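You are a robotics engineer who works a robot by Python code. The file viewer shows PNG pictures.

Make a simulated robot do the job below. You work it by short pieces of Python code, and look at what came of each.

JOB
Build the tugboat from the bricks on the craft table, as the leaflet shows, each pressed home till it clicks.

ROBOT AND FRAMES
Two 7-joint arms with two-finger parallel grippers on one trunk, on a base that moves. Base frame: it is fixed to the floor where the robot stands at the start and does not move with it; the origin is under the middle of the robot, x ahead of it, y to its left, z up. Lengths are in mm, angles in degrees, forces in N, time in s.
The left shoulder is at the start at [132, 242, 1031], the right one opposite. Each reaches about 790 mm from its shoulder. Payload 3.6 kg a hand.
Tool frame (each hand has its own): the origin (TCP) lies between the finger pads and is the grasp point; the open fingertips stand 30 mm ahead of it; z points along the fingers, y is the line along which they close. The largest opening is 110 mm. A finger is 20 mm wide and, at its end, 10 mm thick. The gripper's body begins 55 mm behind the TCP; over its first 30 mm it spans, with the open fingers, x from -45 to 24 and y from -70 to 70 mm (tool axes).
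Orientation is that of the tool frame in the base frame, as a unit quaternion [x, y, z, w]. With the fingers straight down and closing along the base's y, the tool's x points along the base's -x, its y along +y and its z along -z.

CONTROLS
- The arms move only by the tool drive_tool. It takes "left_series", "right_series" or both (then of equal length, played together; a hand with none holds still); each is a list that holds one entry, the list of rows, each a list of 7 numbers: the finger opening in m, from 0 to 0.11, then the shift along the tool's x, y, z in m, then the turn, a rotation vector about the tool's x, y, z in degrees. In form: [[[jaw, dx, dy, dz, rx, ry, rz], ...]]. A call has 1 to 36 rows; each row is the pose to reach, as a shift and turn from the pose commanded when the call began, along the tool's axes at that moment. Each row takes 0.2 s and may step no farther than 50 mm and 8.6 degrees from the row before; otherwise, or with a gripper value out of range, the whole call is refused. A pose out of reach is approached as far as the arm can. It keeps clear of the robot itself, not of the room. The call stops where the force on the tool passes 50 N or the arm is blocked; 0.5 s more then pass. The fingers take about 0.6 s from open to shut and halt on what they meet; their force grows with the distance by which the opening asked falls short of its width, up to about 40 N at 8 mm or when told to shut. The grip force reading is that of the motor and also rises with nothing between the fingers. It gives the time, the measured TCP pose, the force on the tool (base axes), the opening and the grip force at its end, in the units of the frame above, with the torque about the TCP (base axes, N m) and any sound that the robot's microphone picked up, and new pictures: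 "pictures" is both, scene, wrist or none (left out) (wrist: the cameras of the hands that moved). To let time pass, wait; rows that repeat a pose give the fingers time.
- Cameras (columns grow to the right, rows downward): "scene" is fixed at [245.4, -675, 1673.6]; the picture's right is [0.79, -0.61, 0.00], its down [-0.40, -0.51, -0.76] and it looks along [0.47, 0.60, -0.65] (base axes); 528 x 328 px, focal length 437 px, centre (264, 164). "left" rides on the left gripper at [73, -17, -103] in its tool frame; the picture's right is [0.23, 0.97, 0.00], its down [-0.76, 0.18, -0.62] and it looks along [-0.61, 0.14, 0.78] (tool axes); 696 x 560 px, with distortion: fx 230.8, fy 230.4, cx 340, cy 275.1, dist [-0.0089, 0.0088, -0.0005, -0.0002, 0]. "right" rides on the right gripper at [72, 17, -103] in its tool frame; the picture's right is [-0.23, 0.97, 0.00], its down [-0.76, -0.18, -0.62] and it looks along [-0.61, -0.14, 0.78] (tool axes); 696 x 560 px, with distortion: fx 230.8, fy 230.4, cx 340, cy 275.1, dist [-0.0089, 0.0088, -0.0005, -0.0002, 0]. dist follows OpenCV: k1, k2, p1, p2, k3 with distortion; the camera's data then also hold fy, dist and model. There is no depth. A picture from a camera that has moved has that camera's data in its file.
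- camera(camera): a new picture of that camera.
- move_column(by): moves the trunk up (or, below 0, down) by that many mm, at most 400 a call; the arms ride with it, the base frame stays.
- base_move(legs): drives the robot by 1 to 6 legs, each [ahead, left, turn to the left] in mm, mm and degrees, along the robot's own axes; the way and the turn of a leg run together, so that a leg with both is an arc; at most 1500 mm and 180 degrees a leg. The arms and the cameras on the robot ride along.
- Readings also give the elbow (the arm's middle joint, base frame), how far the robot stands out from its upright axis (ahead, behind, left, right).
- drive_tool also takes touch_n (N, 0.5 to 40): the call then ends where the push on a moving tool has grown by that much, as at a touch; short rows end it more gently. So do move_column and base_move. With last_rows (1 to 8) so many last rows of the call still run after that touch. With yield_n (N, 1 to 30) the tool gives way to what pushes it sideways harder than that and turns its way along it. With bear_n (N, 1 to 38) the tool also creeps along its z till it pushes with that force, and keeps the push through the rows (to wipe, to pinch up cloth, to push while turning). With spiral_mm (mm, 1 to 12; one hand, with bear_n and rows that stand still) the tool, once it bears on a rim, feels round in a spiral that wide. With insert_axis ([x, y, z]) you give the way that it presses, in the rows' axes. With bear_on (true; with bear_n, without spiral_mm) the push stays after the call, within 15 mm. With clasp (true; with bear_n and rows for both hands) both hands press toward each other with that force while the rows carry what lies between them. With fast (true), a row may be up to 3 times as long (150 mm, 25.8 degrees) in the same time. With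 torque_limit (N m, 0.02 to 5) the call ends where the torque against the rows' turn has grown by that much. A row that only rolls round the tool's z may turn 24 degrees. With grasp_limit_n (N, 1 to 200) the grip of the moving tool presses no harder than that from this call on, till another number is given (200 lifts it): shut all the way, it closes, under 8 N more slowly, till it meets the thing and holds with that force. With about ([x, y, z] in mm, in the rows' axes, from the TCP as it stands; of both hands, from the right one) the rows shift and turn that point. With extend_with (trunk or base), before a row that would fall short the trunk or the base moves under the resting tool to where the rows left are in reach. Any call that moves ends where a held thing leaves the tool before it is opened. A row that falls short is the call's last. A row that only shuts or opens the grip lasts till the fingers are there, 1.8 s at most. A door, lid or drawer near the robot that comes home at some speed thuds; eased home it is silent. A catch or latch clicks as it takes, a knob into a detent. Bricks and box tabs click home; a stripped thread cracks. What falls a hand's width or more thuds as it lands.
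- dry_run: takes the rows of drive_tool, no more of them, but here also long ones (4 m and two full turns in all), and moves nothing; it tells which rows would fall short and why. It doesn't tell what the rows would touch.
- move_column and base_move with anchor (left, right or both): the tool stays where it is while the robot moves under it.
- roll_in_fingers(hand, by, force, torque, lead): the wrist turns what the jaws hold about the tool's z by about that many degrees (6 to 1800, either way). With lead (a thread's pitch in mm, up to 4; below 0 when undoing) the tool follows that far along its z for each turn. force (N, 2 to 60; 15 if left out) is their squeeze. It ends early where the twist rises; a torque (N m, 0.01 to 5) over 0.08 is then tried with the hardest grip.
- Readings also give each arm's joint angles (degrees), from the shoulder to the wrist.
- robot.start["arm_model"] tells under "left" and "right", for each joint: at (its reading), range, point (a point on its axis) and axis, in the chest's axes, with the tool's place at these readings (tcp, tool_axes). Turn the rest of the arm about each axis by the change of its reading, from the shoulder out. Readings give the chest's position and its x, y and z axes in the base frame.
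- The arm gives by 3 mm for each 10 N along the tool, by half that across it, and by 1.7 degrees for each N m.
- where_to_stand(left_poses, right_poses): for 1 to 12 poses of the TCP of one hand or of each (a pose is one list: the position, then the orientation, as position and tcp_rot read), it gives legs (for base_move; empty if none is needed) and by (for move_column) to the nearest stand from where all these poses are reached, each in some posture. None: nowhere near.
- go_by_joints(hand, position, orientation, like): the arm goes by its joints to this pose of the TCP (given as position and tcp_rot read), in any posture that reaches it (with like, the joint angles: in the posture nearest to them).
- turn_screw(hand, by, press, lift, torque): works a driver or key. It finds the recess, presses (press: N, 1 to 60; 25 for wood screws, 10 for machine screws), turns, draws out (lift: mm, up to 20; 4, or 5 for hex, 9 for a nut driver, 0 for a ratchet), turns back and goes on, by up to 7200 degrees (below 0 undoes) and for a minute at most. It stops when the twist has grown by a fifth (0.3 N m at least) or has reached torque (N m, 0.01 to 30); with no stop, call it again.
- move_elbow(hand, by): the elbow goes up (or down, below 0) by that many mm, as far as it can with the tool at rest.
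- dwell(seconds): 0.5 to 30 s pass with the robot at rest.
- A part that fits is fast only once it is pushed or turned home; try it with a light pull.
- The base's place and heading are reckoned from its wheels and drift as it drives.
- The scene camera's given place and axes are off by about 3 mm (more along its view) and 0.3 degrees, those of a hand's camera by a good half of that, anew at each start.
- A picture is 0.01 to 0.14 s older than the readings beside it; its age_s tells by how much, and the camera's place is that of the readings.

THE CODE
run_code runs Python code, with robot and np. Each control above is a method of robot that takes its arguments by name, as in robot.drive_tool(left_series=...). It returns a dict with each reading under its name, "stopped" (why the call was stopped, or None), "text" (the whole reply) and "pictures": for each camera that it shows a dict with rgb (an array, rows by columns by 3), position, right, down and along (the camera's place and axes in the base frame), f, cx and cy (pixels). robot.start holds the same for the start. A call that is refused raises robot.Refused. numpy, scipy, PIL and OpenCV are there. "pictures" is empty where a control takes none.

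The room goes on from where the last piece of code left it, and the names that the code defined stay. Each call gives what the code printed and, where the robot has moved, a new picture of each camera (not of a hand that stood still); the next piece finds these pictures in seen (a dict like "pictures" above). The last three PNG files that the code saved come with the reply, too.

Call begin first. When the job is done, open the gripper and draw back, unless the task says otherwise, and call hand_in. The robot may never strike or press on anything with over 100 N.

Request:
begin()

```text
The code runs in /workdir/runs/start0.
clock: 0.0
left_position: [497.8, 276.4, 1033.9]
left_tcp_rot: [0.0, 1.0, 0.0, 0.0]
left_contact_force: [-0.1, 0.0, 0.4]
left_torque: [0.01, 0.02, 0.0]
left_gripper_width: 110.1
left_gripper_force: 0.2
left_joint angles: [139.3, 54.1, -94.3, 104.0, 162.8, -133.8, 102.0]
left_elbow: [308.0, 478.8, 1134.8]
right_position: [382.1, -154.5, 994.5]
right_tcp_rot: [0.001, 1.0, 0.0, 0.0]
right_contact_force: [0.7, 0.6, 0.2]
right_torque: [-0.01, -0.02, 0.01]
right_gripper_width: 110.1
right_gripper_force: 0.2
right_joint angles: [129.7, 43.8, -78.7, 130.2, -103.5, 123.0, -132.3]
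right_elbow: [355.7, -437.1, 1126.7]
trunk travel left (down, up): [-150.0, 613.0]
robot x, y, heading: [1.4, 0.7, -0.1]
stands out: [553.0, 270.0, 545.0, 504.0]
chest position: [114.2, -0.4, 1036.0]
chest axes: [[0.9497, 0.0, -0.3132], [0.0, 1.0, 0.0], [0.3132, 0.0, 0.9497]]
at 0 s; pictures: scene, right, left
```

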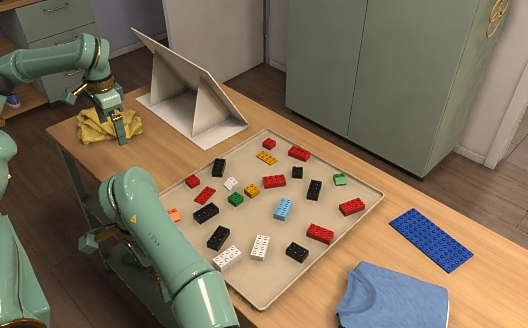

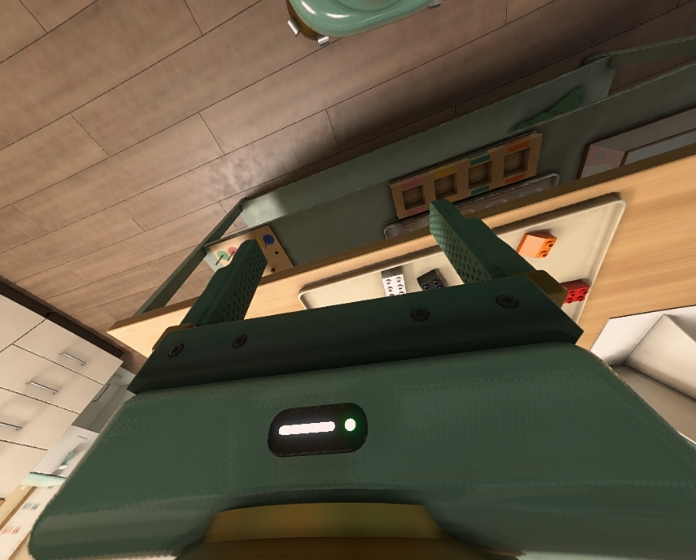

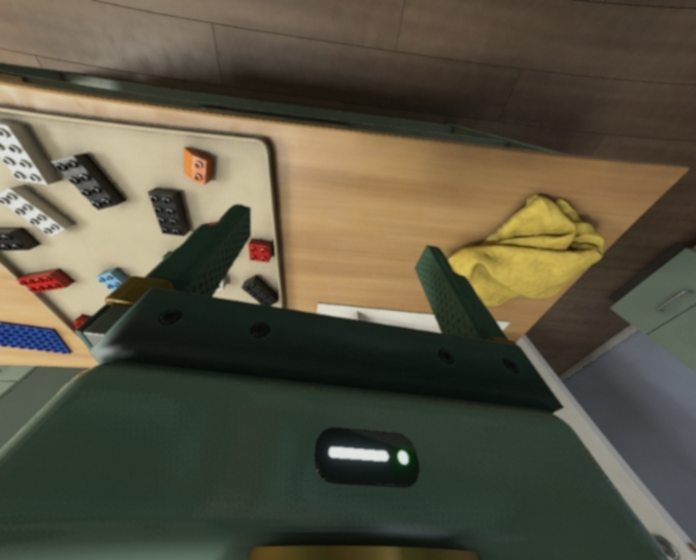

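```python
import numpy as np, cv2, json
from PIL import Image
print(robot.start.keys())
for k,v in robot.start.items():
    if k not in('pictures','text'): print(k, v)
for k,p in robot.start['pictures'].items():
    print(k,{a:b for a,b in p.items() if a!='rgb'})
im=robot.start['pictures']['scene']['rgb']
Image.fromarray(im).resize((528*3,328*3),Image.LANCZOS).save('s.png')
print([m for m in dir(robot) if not m.startswith('_')])
```

```text
dict_keys(['stopped', 'text', 'clock', 'left_position', 'left_tcp_rot', 'left_contact_force', 'left_torque', 'left_gripper_width', 'left_gripper_force', 'left_joint angles', 'left_elbow', 'right_position', 'right_tcp_rot', 'right_contact_force', 'right_torque', 'right_gripper_width', 'right_gripper_force', 'right_joint angles', 'right_elbow', 'trunk travel left (down, up)', 'robot x, y, heading', 'stands out', 'chest position', 'chest axes', 'pictures', 'arm_model'])
stopped None
clock 0.0
left_position [497.8, 276.4, 1033.9]
left_tcp_rot [0.0, 1.0, 0.0, 0.0]
left_contact_force [-0.1, 0.0, 0.4]
left_torque [0.01, 0.02, 0.0]
left_gripper_width 110.1
left_gripper_force 0.2
left_joint angles [139.3, 54.1, -94.3, 104.0, 162.8, -133.8, 102.0]
left_elbow [308.0, 478.8, 1134.8]
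right_position [382.1, -154.5, 994.5]
right_tcp_rot [0.001, 1.0, 0.0, 0.0]
right_contact_force [0.7, 0.6, 0.2]
right_torque [-0.01, -0.02, 0.01]
right_gripper_width 110.1
right_gripper_force 0.2
right_joint angles [129.7, 43.8, -78.7, 130.2, -103.5, 123.0, -132.3]
right_elbow [355.7, -437.1, 1126.7]
trunk travel left (down, up) [-150.0, 613.0]
robot x, y, heading [1.4, 0.7, -0.1]
stands out [553.0, 270.0, 545.0, 504.0]
chest position [114.2, -0.4, 1036.0]
chest axes [[0.9497, 0.0, -0.3132], [0.0, 1.0, 0.0], [0.3132, 0.0, 0.9497]]
arm_model {'left': {'at': [139.3, 54.07, -94.31, 103.97, 162.76, -133.83, 102.04], 'range': [[-66.0, 170.0], [-23.0, 147.0], [-147.0, 147.0], [2.0, 144.0], [-164.0, 164.0], [-164.0, 164.0], [-172.0, 172.0]], 'point': [[19.2, 173.6, 0.1], [19.2, 241.7, 0.1], [55.0, 317.4, 41.8], [155.5, 477.2, 155.5], [214.1, 425.7, 212.5], [306.8, 276.2, 298.6], [324.1, 276.2, 246.3]], 'axis': [[0.0, -1.0, 0.0], [-0.7586, 0.0, 0.6516], [-0.3823, -0.8097, -0.4452], [0.7168, 0.0441, -0.6959], [-0.4736, 0.7633, -0.4394], [-0.961, 0.1799, 0.2099], [-0.313, 0.0, 0.9498]], 'slides': [False, False, False, False, False, False, False], 'tcp': [366.3, 276.2, 118.1], 'tool_axes': [[-0.9498, -0.0008, -0.313], [-0.0008, 1.0, -0.0003], [0.313, 0.0, -0.9498]]}, 'right': {'at': [129.72, 43.77, -78.7, 130.19, -103.55, 123.02, -132.3], 'range': [[-66.0, 170.0], [-23.0, 147.0], [-147.0, 147.0], [2.0, 144.0], [-164.0, 164.0], [-164.0, 164.0], [-172.0, 172.0]], 'point': [[19.2, -173.7, 0.1], [19.2, -241.8, 0.1], [71.2, -306.5, 43.3], [204.0, -436.9, 161.2], [218.7, -348.0, 196.2], [207.8, -154.7, 225.2], [225.0, -154.7, 173.0]], 'axis': [[0.0, -1.0, 0.0], [0.6395, 0.0, -0.7688], [0.5552, -0.6917, 0.4618], [-0.7313, -0.1415, 0.6672], [-0.0557, 0.9874, 0.1484], [-0.4518, 0.5826, -0.6756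], [0.313, -0.0001, -0.9497]], 'slides': [False, False, False, False, False, False, False], 'tcp': [267.3, -154.7, 44.8], 'tool_axes': [[-0.9497, -0.0001, -0.313], [-0.0001, 1.0, -0.0001], [0.313, -0.0001, -0.9497]]}}
scene {'position': array([ 245.4, -675. , 1673.6]), 'right': array([ 0.7894, -0.6139,  0.    ]), 'down': array([-0.3997, -0.5139, -0.759 ]), 'along': array([ 0.466 ,  0.5992, -0.651 ]), 'f': 437.2, 'cx': 264.0, 'cy': 164.0, 'age_s': 0.018}
right {'position': array([ 308.6, -138.3, 1098.3]), 'right': array([ 2.265e-01,  9.740e-01, -4.000e-04]), 'down': array([ 0.7612, -0.1768,  0.624 ]), 'along': array([ 0.6077, -0.1416, -0.7815]), 'f': 230.8, 'cx': 340.0, 'cy': 275.1, 'fy': 230.4, 'dist': array([-0.0089,  0.0088, -0.0005, -0.0002,  0.    ]), 'model': 'radial', 'age_s': 0.02}
left {'position': array([ 427.2,  259.7, 1137. ]), 'right': array([-2.261e-01,  9.741e-01, -3.000e-04]), 'down': array([0.7625, 0.1772, 0.6222]), 'along': array([ 0.6061,  0.1404, -0.7829]), 'f': 230.8, 'cx': 340.0, 'cy': 275.1, 'fy': 230.4, 'dist': array([-0.0089,  0.0088, -0.0005, -0.0002,  0.    ]), 'model': 'radial', 'age_s': 0.046}
['Refused', 'start']
at 0 s; pictures: s.png
```

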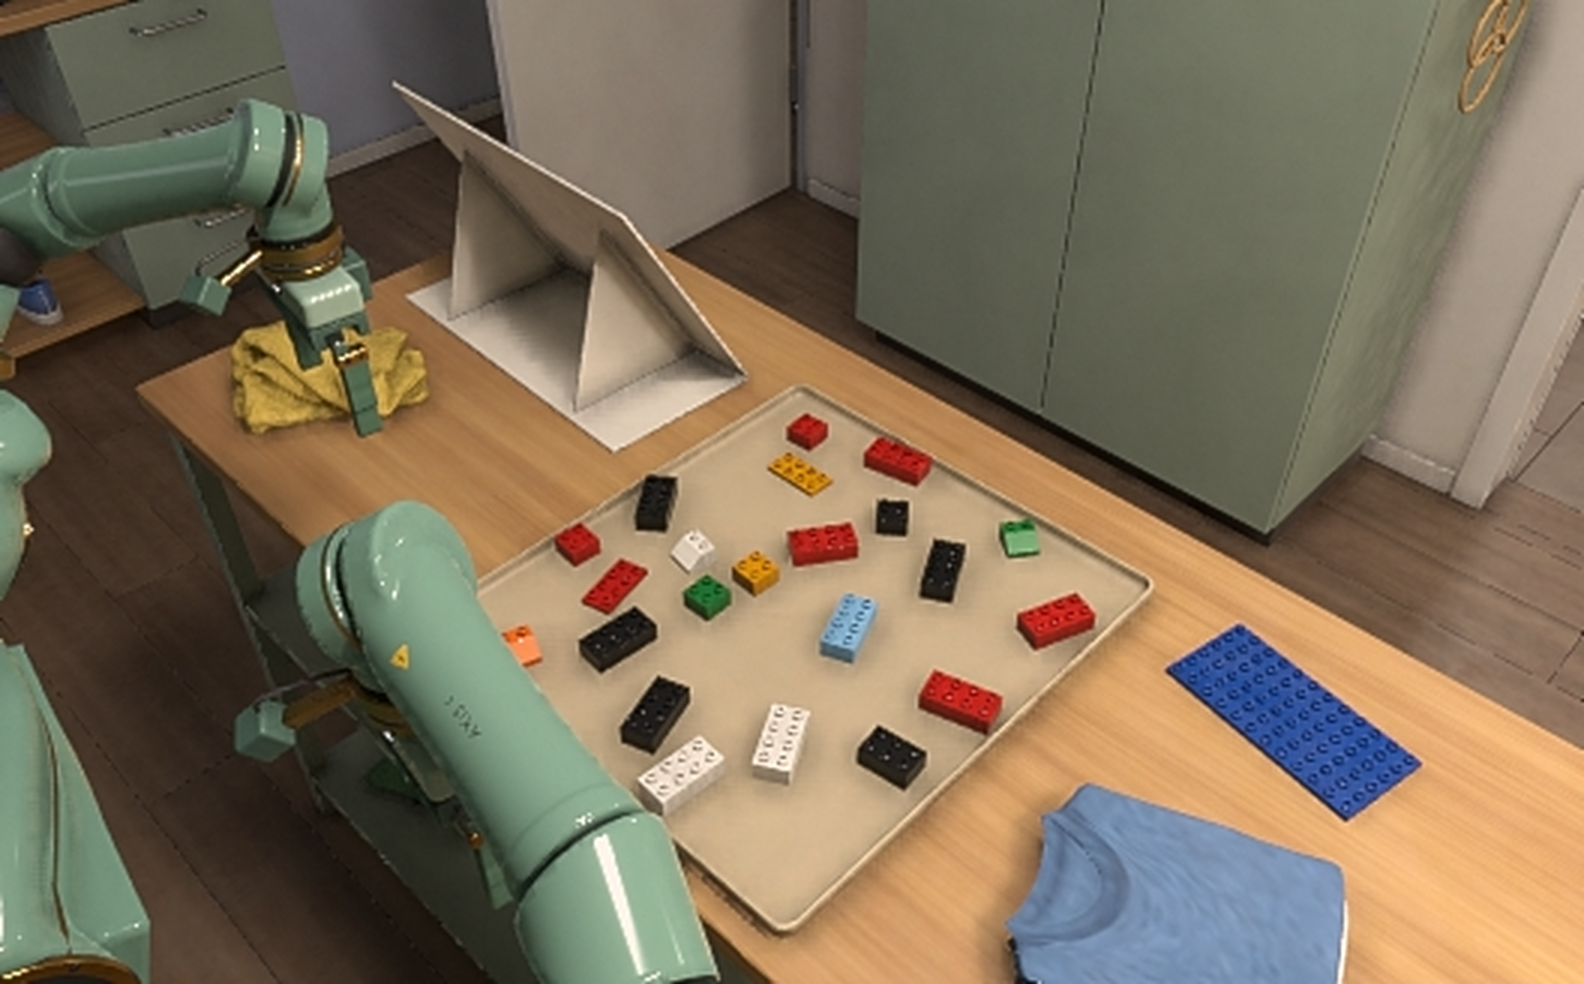

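```python
from scipy.spatial.transform import Rotation as Rot
import time
def ray(p,u,v):
    if 'dist' in p:
        K=np.array([[p['f'],0,p['cx']],[0,p['fy'],p['cy']],[0,0,1.]])
        x,y=cv2.undistortPoints(np.array([[[u,v]]],float),K,np.array(p['dist'],float))[0,0]
    else:
        x=(u-p['cx'])/p['f']; y=(v-p['cy'])/p['f']
    d=x*np.array(p['right'])+y*np.array(p['down'])+np.array(p['along'])
    return np.array(p['position'],float),d/np.linalg.norm(d)
def onz(p,u,v,z):
    o,d=ray(p,u,v); return o+d*(z-o[2])/d[2]
def proj(p,P):
    P=np.asarray(P,float); q=P-np.array(p['position'])
    X=q@np.array(p['right']);Y=q@np.array(p['down']);Z=q@np.array(p['along'])
    x=X/Z;y=Y/Z
    if 'dist' in p:
        k1,k2,p1,p2,k3=p['dist']; r2=x*x+y*y
        f=1+k1*r2+k2*r2*r2+k3*r2**3
        x,y=x*f+2*p1*x*y+p2*(r2+2*x*x), y*f+p1*(r2+2*y*y)+2*p2*x*y
        return np.stack([x*p['f']+p['cx'],y*p['fy']+p['cy']],-1)
    return np.stack([x*p['f']+p['cx'],y*p['f']+p['cy']],-1)
def tri(obs):
    A=np.zeros((3,3));b=np.zeros(3);rs=[]
    for p,u,v in obs:
        o,d=ray(p,u,v);M=np.eye(3)-np.outer(d,d);A+=M;b+=M@o;rs.append((o,M))
    X=np.linalg.solve(A,b)
    return X,[float(np.linalg.norm(M@(X-o))) for o,M in rs]
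S0=robot.start['pictures']
print('red',tri([(S0['scene'],578/3,540/3),(S0['left'],261,249)]))
print('blk',tri([(S0['scene'],657/3,498/3),(S0['left'],261,289)]))
print('table corner',tri([(S0['scene'],137/3,388/3),(S0['left'],688,167)]))
print('stand corner',tri([(S0['scene'],613/3,450/3),(S0['left'],317,304)]))
print('stand corner2',tri([(S0['scene'],407/3,297/3),(S0['left'],510,322)]))
```

```text
red (array([650.20316957, 180.41626999, 819.82673893]), [0.861430558397396, 0.8614305583974557])
blk (array([741.02607417, 182.41707017, 820.73198855]), [3.0526851849012706, 3.052685184901329])
table corner (array([402.61191881, 763.88871165, 775.64289734]), [0.18111328352648795, 0.18111328352626802])
stand corner (array([758.06762044, 289.12770844, 811.94752416]), [2.318020946162944, 2.3180209461628647])
stand corner2 (array([715.57255665, 693.99493212, 815.86296522]), [2.7655440486798475, 2.7655440486800975])
at 0 s; pictures: none, as the robot has not moved
```

```python
sc=S0['scene']
for n,(u,v) in dict(tabcorner=(137,388),standA=(613,450),standB=(407,297),standC=(746,377),trayFL=(802,386),trayFR=(1155,582),trayNR=(785,935),plate1=(1240,625),plate2=(1420,765),plate3=(1347,818),plate4=(1168,668),faredge=(1583,752),faredge2=(670,252),near=(765,980),shirt=(1085,785)).items():
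    print(n,onz(sc,u/3,v/3,800).round(0))
def ortho(p,z,x0,x1,y0,y1,s=1.0,interp=cv2.INTER_CUBIC):
    # picture up = +x, right = -y
    xs=np.arange(x1,x0,-1/s); ys=np.arange(y1,y0,-1/s)
    X,Y=np.meshgrid(xs,ys,indexing='ij')
    P=np.stack([X,Y,np.full_like(X,z)],-1)
    uv=proj(p,P).astype(np.float32)
    return cv2.remap(p['rgb'],uv[...,0],uv[...,1],interp)
Image.fromarray(ortho(sc,800,350,1150,-700,800,1)).save('o.png')
```

```text
tabcorner [398. 725. 800.]
standA [763. 300. 800.]
standB [722. 714. 800.]
standC [953. 320. 800.]
trayFL [993. 267. 800.]
trayFR [1062. -185.  800.]
trayNR [ 560. -262.  800.]
plate1 [1080. -270.  800.]
plate2 [1067. -461.  800.]
plate3 [ 974. -455.  800.]
plate4 [ 987. -264.  800.]
faredge [1186. -536.  800.]
faredge2 [1040.  605.  800.]
near [ 527. -281.  800.]
shirt [ 834. -305.  800.]
at 0 s; pictures: o.png
```

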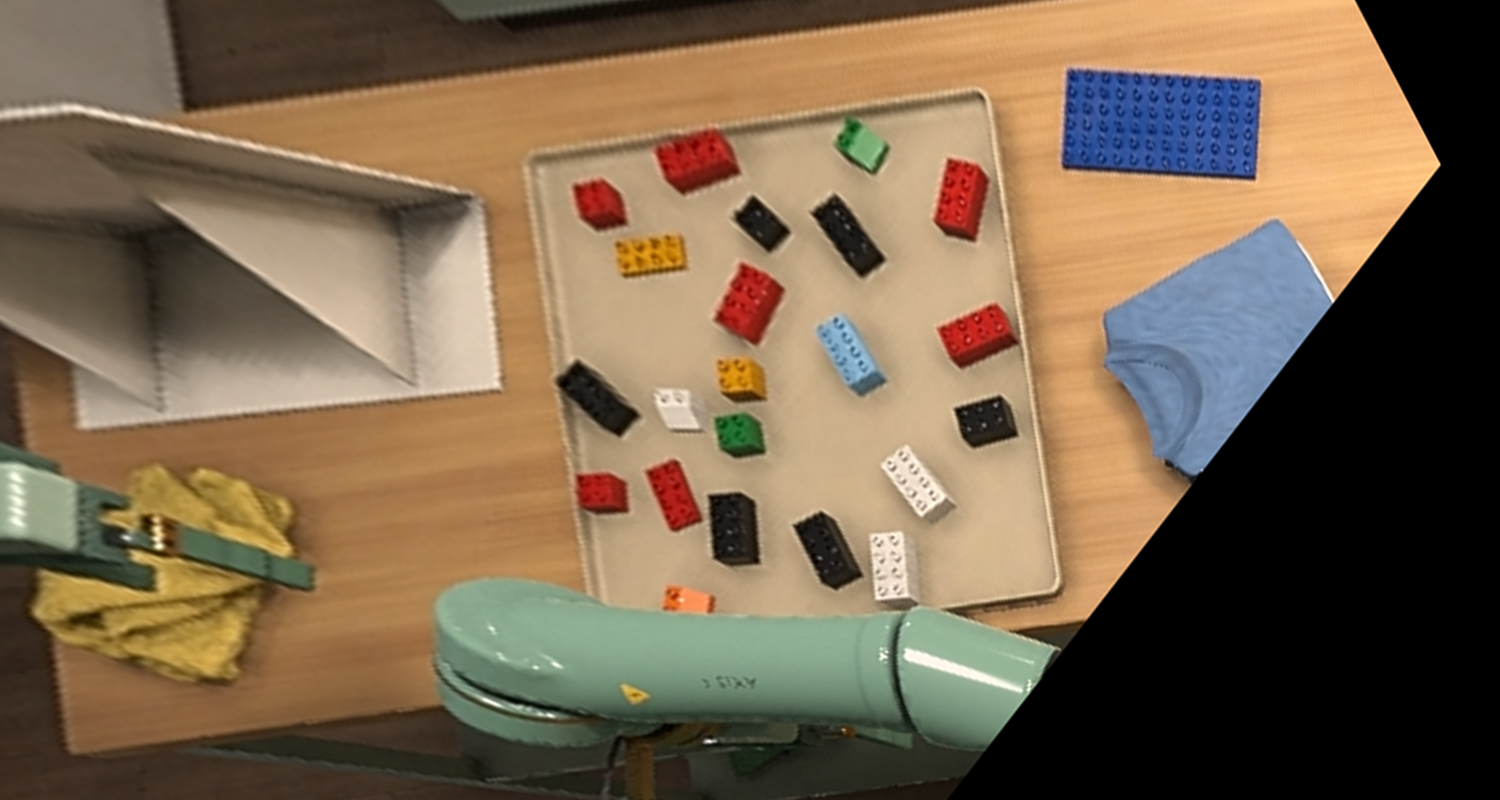

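```python
for n,(u,v) in dict(cabA=(1267,542),cabB=(878,337),cabC=(1365,460),wall=(1455,505),wall2=(805,198),doorA=(795,188),doorB=(672,247),wall3=(330,178),wall4=(497,118),drawer=(155,322),leg=(325,815)).items():
    print(n,onz(sc,u/3,v/3,0).round(0))
Image.fromarray(S0['right']['rgb']).resize((1392,1120),Image.LANCZOS).save('r.png')
Image.fromarray(S0['left']['rgb']).resize((1392,1120),Image.LANCZOS).save('l.png')
```

```text
cabA [2059.  204.    0.]
cabB [1930. 1173.    0.]
cabC [2417.  234.    0.]
wall [2434.   46.    0.]
wall2 [2206. 1790.    0.]
doorA [2220. 1850.    0.]
doorB [1785. 1794.    0.]
wall3 [1257. 2672.    0.]
wall4 [1795. 2729.    0.]
drawer [ 652. 2244.    0.]
leg [418. 706.   0.]
at 0 s; pictures: r.png, l.png
```

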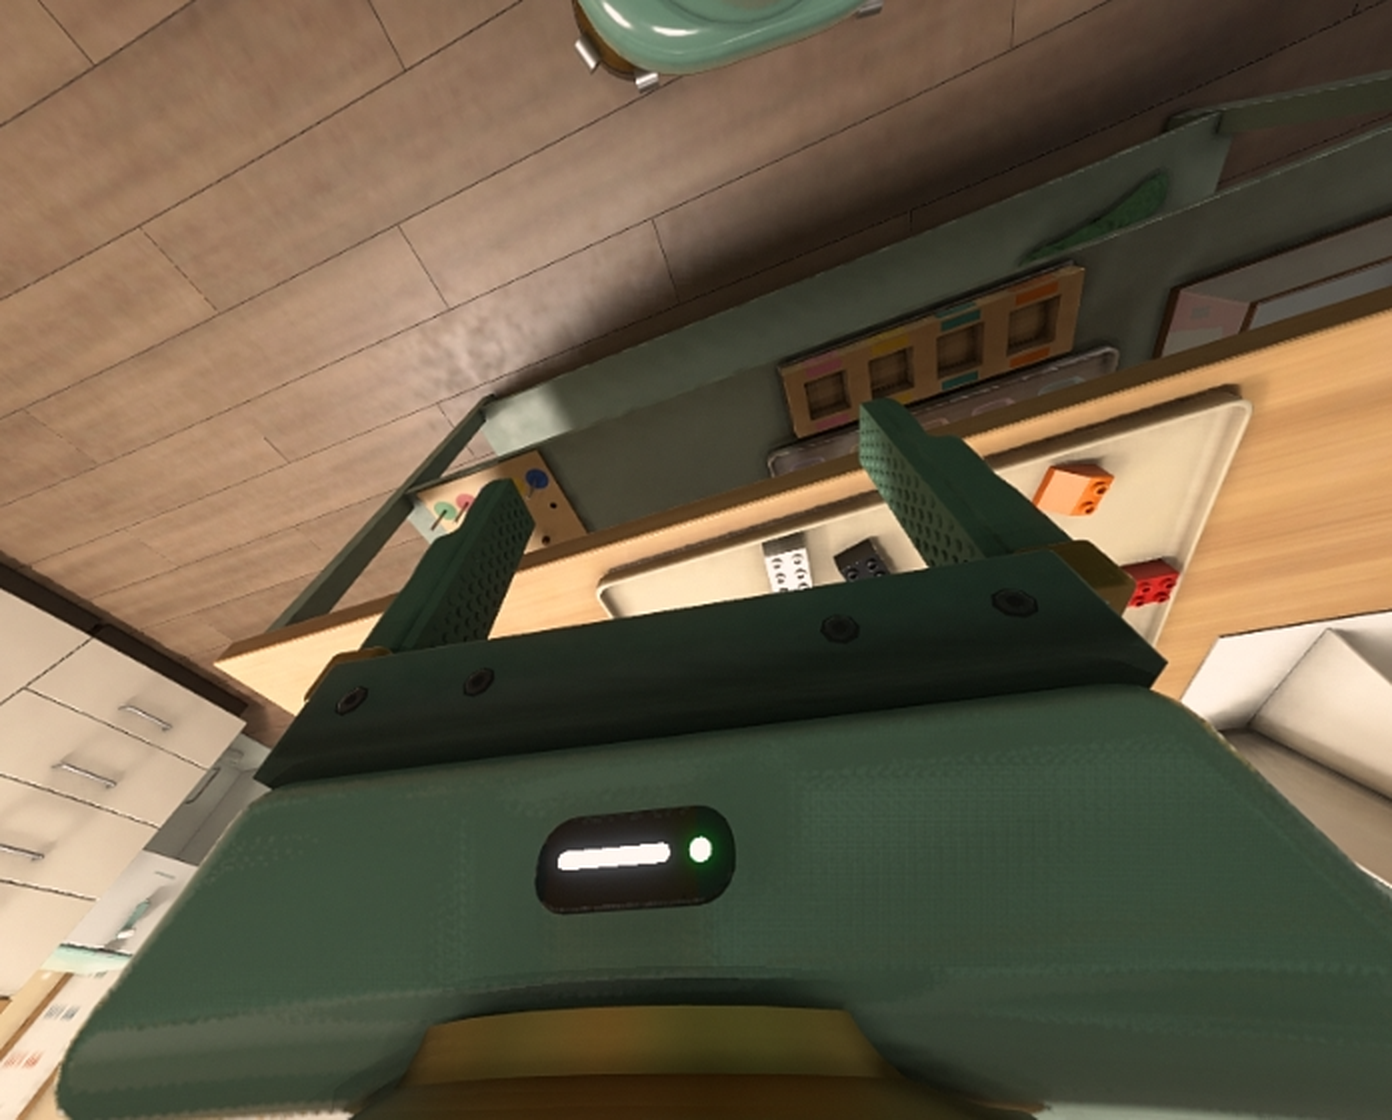

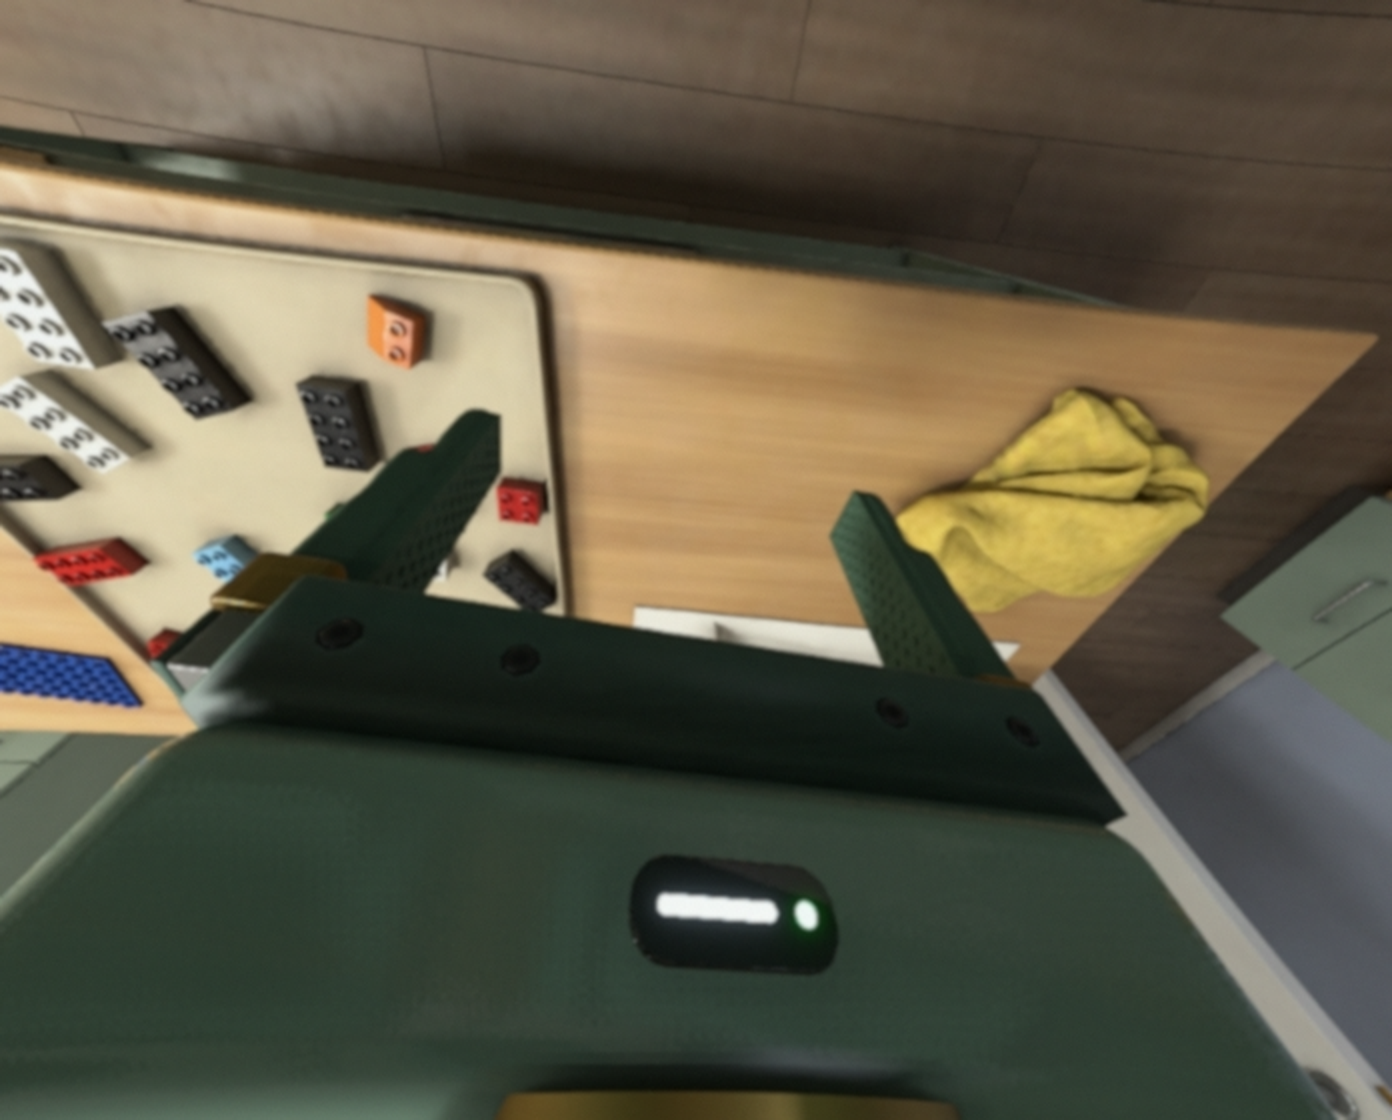

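```python
rp=S0['right']
print('table right corner',onz(rp,108,331,800).round())
print('kitchen',onz(rp,0,275,0).round(),onz(rp,122,352,0).round())
print('leg',onz(rp,243,199,0).round(), 'wheel',onz(rp,300,35,30).round())
ST=dict(robot.start)
JAW={'left':0.11,'right':0.11}
def upd(r):
    for k,v in r.items():
        if k!='pictures': ST[k]=v
    return r
def pose(h):
    return np.array(ST[h+'_position'],float),Rot.from_quat(ST[h+'_tcp_rot'])
def brief(r,h):
    print(h,'t',r.get('clock'),'pos',r.get(h+'_position'),'q',r.get(h+'_tcp_rot'),'F',r.get(h+'_contact_force'),'w',r.get(h+'_gripper_width'),'gf',r.get(h+'_gripper_force'),'stop',r['stopped'])
def mkrows(h,P,R,jaw,step=40,astep=8,n=None):
    p0,R0=pose(h)
    d=R0.inv().apply(np.asarray(P,float)-p0); rv=(R0.inv()*R).as_rotvec(degrees=True)
    if n is None: n=int(max(1,np.ceil(np.linalg.norm(d)/step),np.ceil(np.linalg.norm(rv)/astep)))
    return [[jaw,*(d*i/n/1000),*(rv*i/n)] for i in range(1,n+1)]
def goto(h,P,R=None,jaw=None,step=40,astep=8,pictures='none',quiet=False,**kw):
    if R is None: R=pose(h)[1]
    if jaw is None: jaw=JAW[h]
    JAW[h]=jaw
    for _ in range(6):
        rows=mkrows(h,P,R,jaw,step,astep)
        last=len(rows)<=36
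        rows=[[float(x) for x in r] for r in rows[:36]]
        a={h+'_series':[rows]}
        if pictures!='none' and last: a['pictures']=pictures
        r=upd(robot.drive_tool(**a,**kw))
        if last or r['stopped']: break
    if not quiet or r['stopped']: brief(r,h)
    return r
def dry(h,P,R,jaw=0.11):
    rows=mkrows(h,P,R,jaw,n=12)
    r=robot.dry_run(**{h+'_series':[[[float(x) for x in q] for q in rows]]})
    return r['text']
def Rzx(z,x):
    z=np.asarray(z,float);z/=np.linalg.norm(z);x=np.asarray(x,float);x=x-z*(x@z);x/=np.linalg.norm(x)
    return Rot.from_matrix(np.stack([x,np.cross(z,x),z],1))
def look(az,el):
    # fingers point to azimuth az, elevation el; camera (tool +x) on top
    a,e=np.radians([az,el]); z=np.array([np.cos(a)*np.cos(e),np.sin(a)*np.cos(e),np.sin(e)])
    return Rzx(z,[0,0,1])
def down(yaw):
    # yaw 0: the start orientation
    return Rot.from_euler('z',yaw,degrees=True)*Rot.from_quat([0,1,0,0])
print(dry('right',[450,-450,1250],down(-60)*Rot.from_euler('y',-40,degrees=True)))
print((down(-60)*Rot.from_euler('y',-40,degrees=True)).as_matrix().round(2))
```

```text
table right corner [ 576. -689.  800.]
kitchen [  704. -2316.     0.] [ 1552. -2288.     0.]
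leg [ 599. -687.    0.] wheel [ 142. -232.   30.]
right hand would fall short: row 8, 9, 10, 11, 12 (row 8: joint 1, 6 at its end (1 is at the shoulder); short by 23.0 mm and 4.0 degrees; another posture of the arm reaches the last pose; with extend_with the robot looks for a place from which the rows are in reach)
[[-0.38  0.87  0.32]
 [ 0.66  0.5  -0.56]
 [-0.64  0.   -0.77]]
at 0 s; pictures: scene
```

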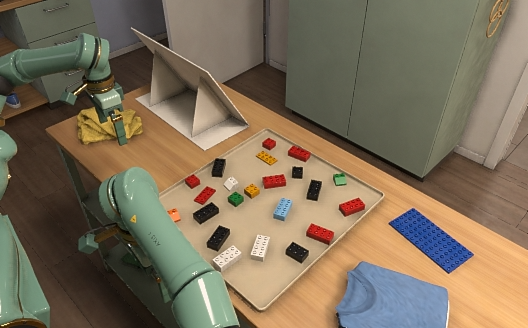

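```python
r=upd(robot.move_column(by=200)); print(r['text'])
def tilt(yaw,t): return down(yaw)*Rot.from_euler('y',-t,degrees=True)
for P,R in [([520,-350,1250],tilt(-40,45)),([560,-300,1200],tilt(-30,45)),([500,-450,1200],tilt(-45,45))]:
    print(dry('right',P,R))
```

```text
clock: 3.0
left_position: [499.8, 275.2, 1232.2]
left_tcp_rot: [-0.001, 1.0, 0.001, 0.001]
left_contact_force: [0.1, -0.1, 0.0]
left_torque: [-0.01, -0.03, 0.02]
left_gripper_width: 110.1
left_gripper_force: 0.1
left_joint angles: [132.1, 43.4, -109.1, 85.6, 156.8, -122.0, 81.9]
left_elbow: [263.4, 436.9, 1371.0]
right_position: [381.5, -154.6, 1193.0]
right_tcp_rot: [0.002, 1.0, 0.0, 0.001]
right_contact_force: [0.0, 0.7, 0.2]
right_torque: [0.02, -0.04, 0.05]
right_gripper_width: 110.1
right_gripper_force: 0.1
right_joint angles: [122.9, 41.2, -91.6, 116.4, -104.3, 117.0, -143.1]
right_elbow: [285.2, -427.1, 1345.4]
trunk travel left (down, up): [-350.0, 413.0]
robot x, y, heading: [1.5, 0.7, -0.1]
stands out: [549.0, 270.0, 510.0, 487.0]
chest position: [40.1, -0.2, 1235.4]
chest axes: [[0.9941, 0.0, -0.1088], [0.0, 1.0, 0.0], [0.1088, 0.0, 0.9941]]
every row is in reach
every row is in reach
every row is in reach
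at 3 s; pictures: scene, right, left
```

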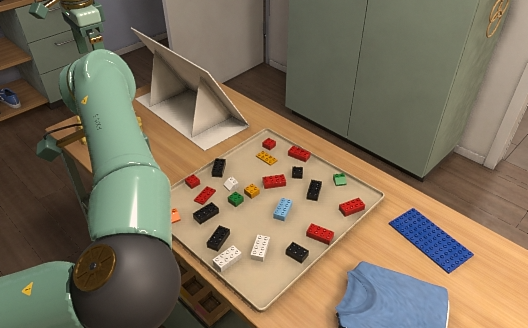

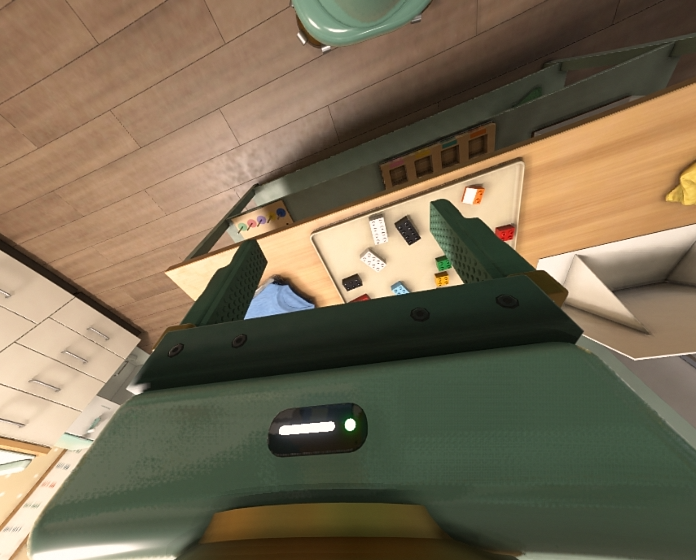

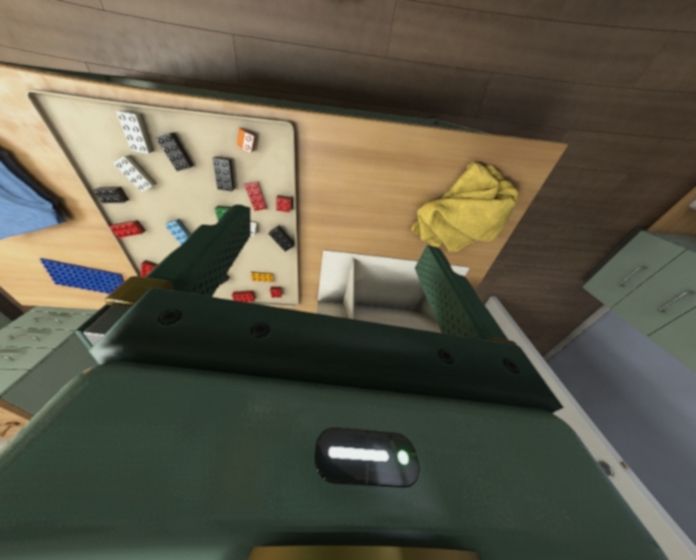

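```python
r=goto('right',[500,-450,1250],tilt(-45,50),pictures='wrist')
V1=r['pictures']['right']
def floorview(p,name):
    o=ortho(p,0,-1000,3000,-3000,1500,0.25)
    for x in range(-1000,3001,500):
        y=int((3000-x)*.25); cv2.line(o,(0,y),(o.shape[1],y),(255,255,0),1); cv2.putText(o,str(x),(2,y-2),0,.4,(255,0,0),1)
    for yy in range(-3000,1501,500):
        x=int((1500-yy)*.25); cv2.line(o,(x,0),(x,o.shape[0]),(255,255,0),1); cv2.putText(o,str(yy),(x+2,12),0,.4,(255,0,0),1)
    Image.fromarray(o).save(name)
floorview(V1,'f.png')
Image.fromarray(V1['rgb'][::-1,::-1]).resize((1392,1120),Image.LANCZOS).save('r.png')
```

```text
right t 5.4 pos [499.3, -448.4, 1251.8] q [0.344, 0.84, -0.161, 0.388] F [1.0, 0.1, -0.1] w 110.1 gf 0.0 stop None
at 5 s; pictures: scene, right, f.png, r.png
```

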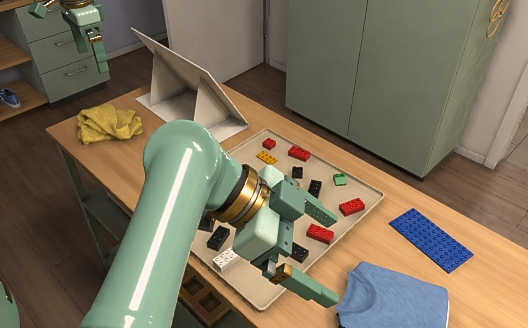

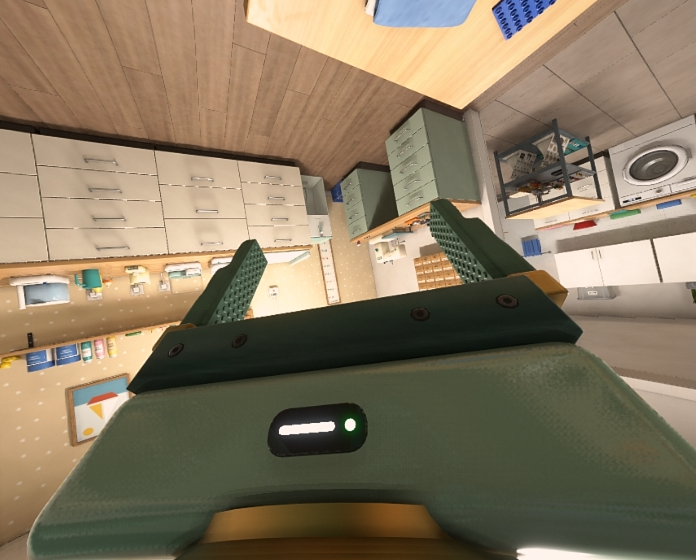

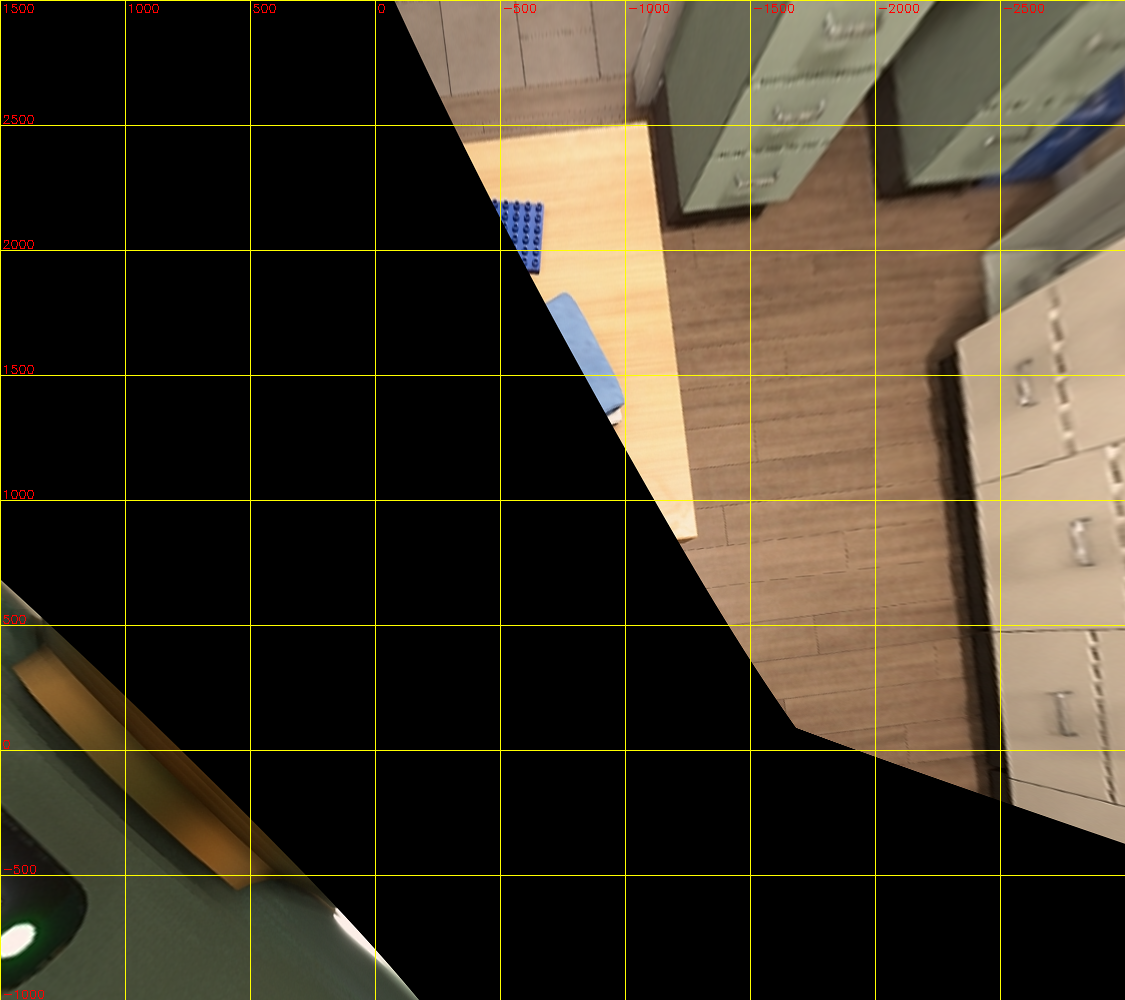

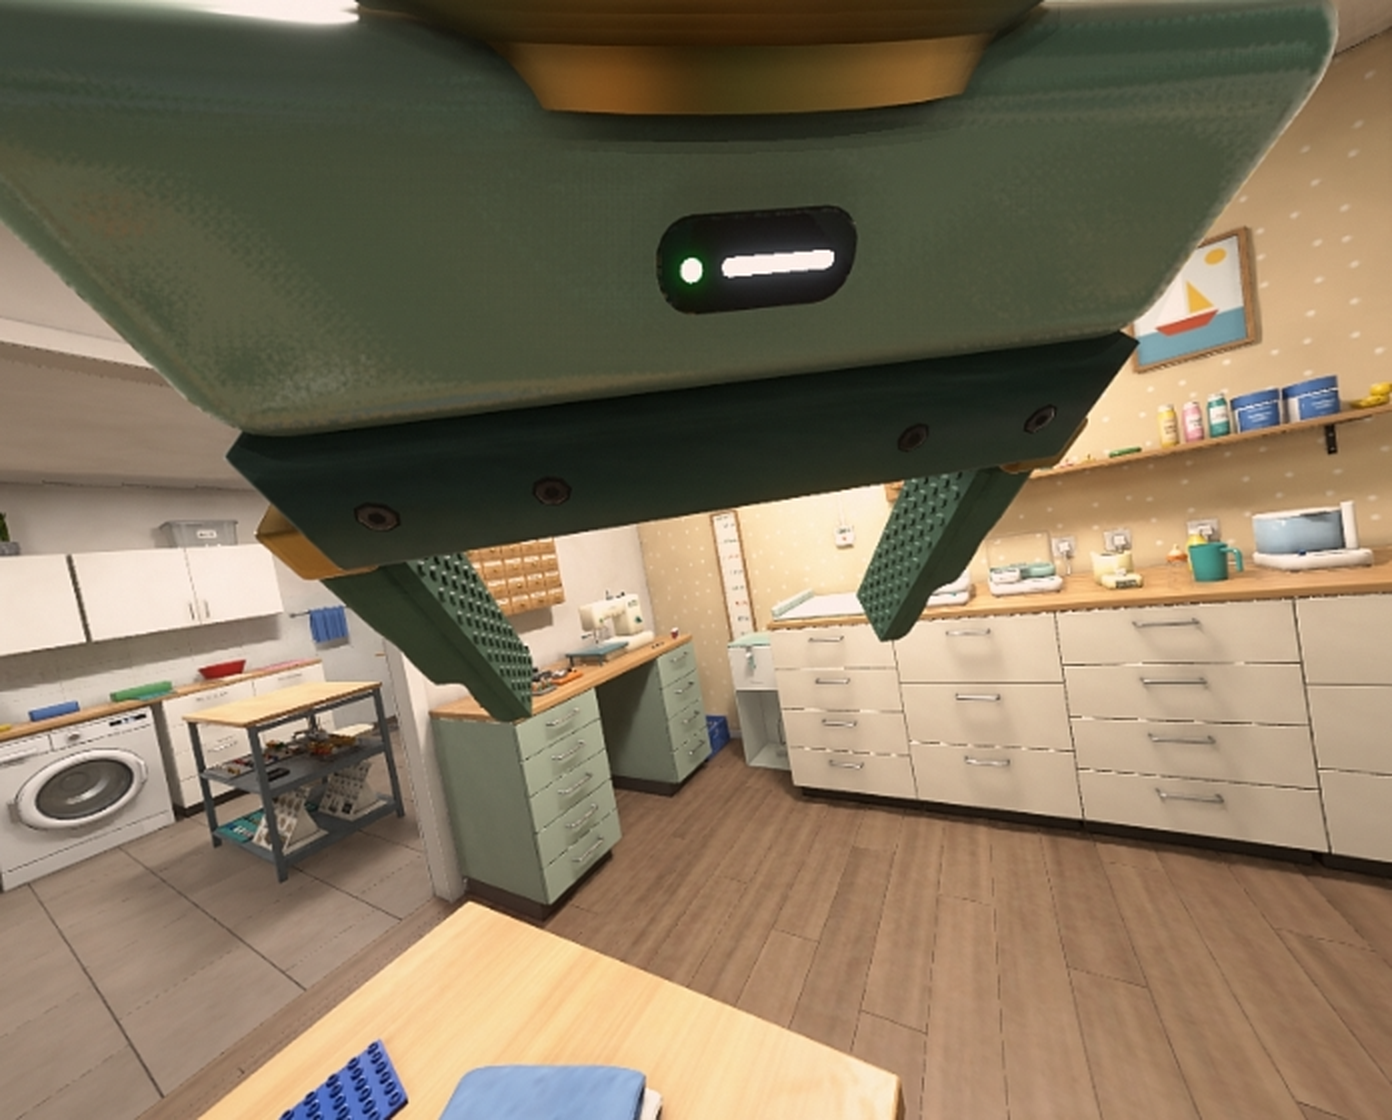

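```python
r=goto('right',[440,-250,1230],tilt(-10,25))
TH=7.2
def T2B(u,v):
    c,s=np.cos(np.radians(TH)),np.sin(np.radians(TH)); return np.array([c*u-s*v,s*u+c*v])
def B2T(x,y):
    c,s=np.cos(np.radians(TH)),np.sin(np.radians(TH)); return np.array([c*x+s*y,-s*x+c*y])
def base_to(u,v):
    x,y,hd=ST['robot x, y, heading']; d=T2B(u,v)-[x,y]; c,s=np.cos(np.radians(hd)),np.sin(np.radians(hd))
    r=upd(robot.base_move(legs=[[float(c*d[0]+s*d[1]),float(-s*d[0]+c*d[1]),0]])); print(r['stopped'],r['robot x, y, heading'],r['stands out']); return r
def base_turn(hT):
    hd=ST['robot x, y, heading'][2]; d=(hT+TH-hd+180)%360-180
    r=upd(robot.base_move(legs=[[0,0,float(d)]])); print(r['stopped'],r['robot x, y, heading'],r['stands out']); return r
r=base_to(0,-1400)
print(r['text'])
print({a:b for a,b in r['pictures']['scene'].items() if a!='rgb'})
```

```text
right t 7.1 pos [442.2, -251.8, 1228.1] q [0.087, 0.972, -0.022, 0.216] F [1.1, -0.3, 0.2] w 110.1 gf 0.0 stop None
None [179.2, -1396.6, 1.4] [549.0, 287.0, 511.0, 549.0]
clock: 14.8
left_position: [672.6, -1107.5, 1232.1]
left_tcp_rot: [-0.013, 1.0, 0.001, 0.001]
left_contact_force: [-0.6, 0.6, 0.8]
left_torque: [0.01, 0.01, 0.0]
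left_gripper_width: 110.1
left_gripper_force: 0.1
left_joint angles: [132.1, 43.4, -109.1, 85.7, 156.8, -122.0, 81.9]
left_elbow: [432.2, -950.3, 1369.2]
right_position: [628.5, -1635.3, 1229.1]
right_tcp_rot: [0.074, 0.974, -0.018, 0.214]
right_contact_force: [0.9, 0.1, -0.3]
right_torque: [0.01, -0.02, -0.02]
right_gripper_width: 110.1
right_gripper_force: 0.0
right_joint angles: [132.5, 55.9, -98.6, 120.8, -122.1, 111.7, -142.9]
right_elbow: [411.0, -1873.3, 1349.0]
trunk travel left (down, up): [-348.0, 415.0]
robot x, y, heading: [179.2, -1396.6, 1.4]
stands out: [549.0, 287.0, 511.0, 549.0]
chest position: [219.0, -1393.9, 1235.2]
chest axes: [[0.9938, 0.0235, -0.1085], [-0.0237, 0.9997, -0.0005], [0.1085, 0.0031, 0.9941]]
{'position': array([ 245.4, -675. , 1673.6]), 'right': array([ 0.7894, -0.6139,  0.    ]), 'down': array([-0.3997, -0.5139, -0.759 ]), 'along': array([ 0.466 ,  0.5992, -0.651 ]), 'f': 437.2, 'cx': 264.0, 'cy': 164.0, 'age_s': 0.014}
at 15 s; pictures: scene, right, left
```

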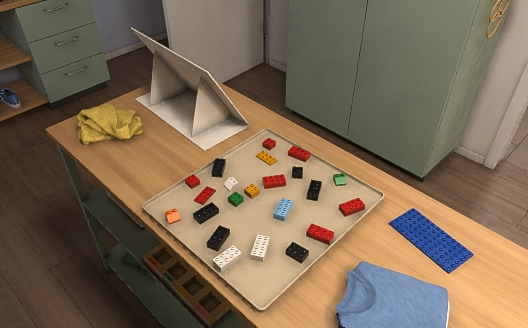

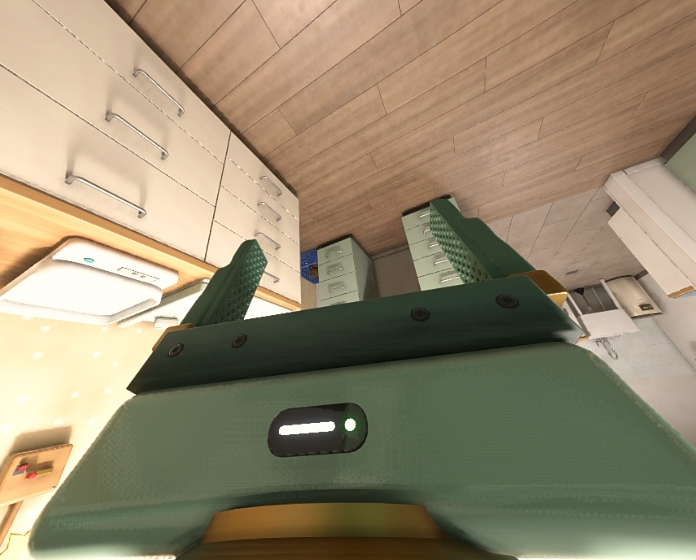

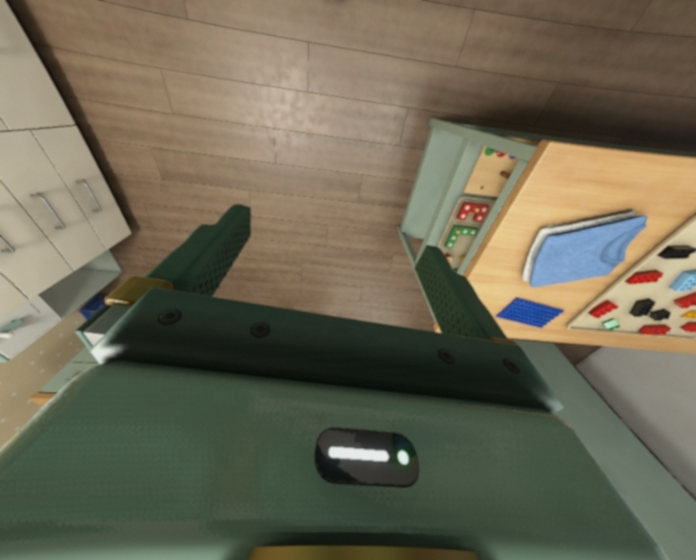

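```python
r=base_turn(90)
r=base_to(1200,-1350)
r=robot.camera(camera='left'); floorview(r['pictures']['left'],'f.png')
r=robot.camera(camera='right'); floorview(r['pictures']['right'],'f2.png')
```

```text
None [179.0, -1398.1, 95.7] [549.0, 326.0, 510.0, 550.0]
None [1350.5, -1186.1, 96.8] [549.0, 321.0, 510.0, 550.0]
at 26 s; pictures: scene, right, left, f.png, f2.png
```

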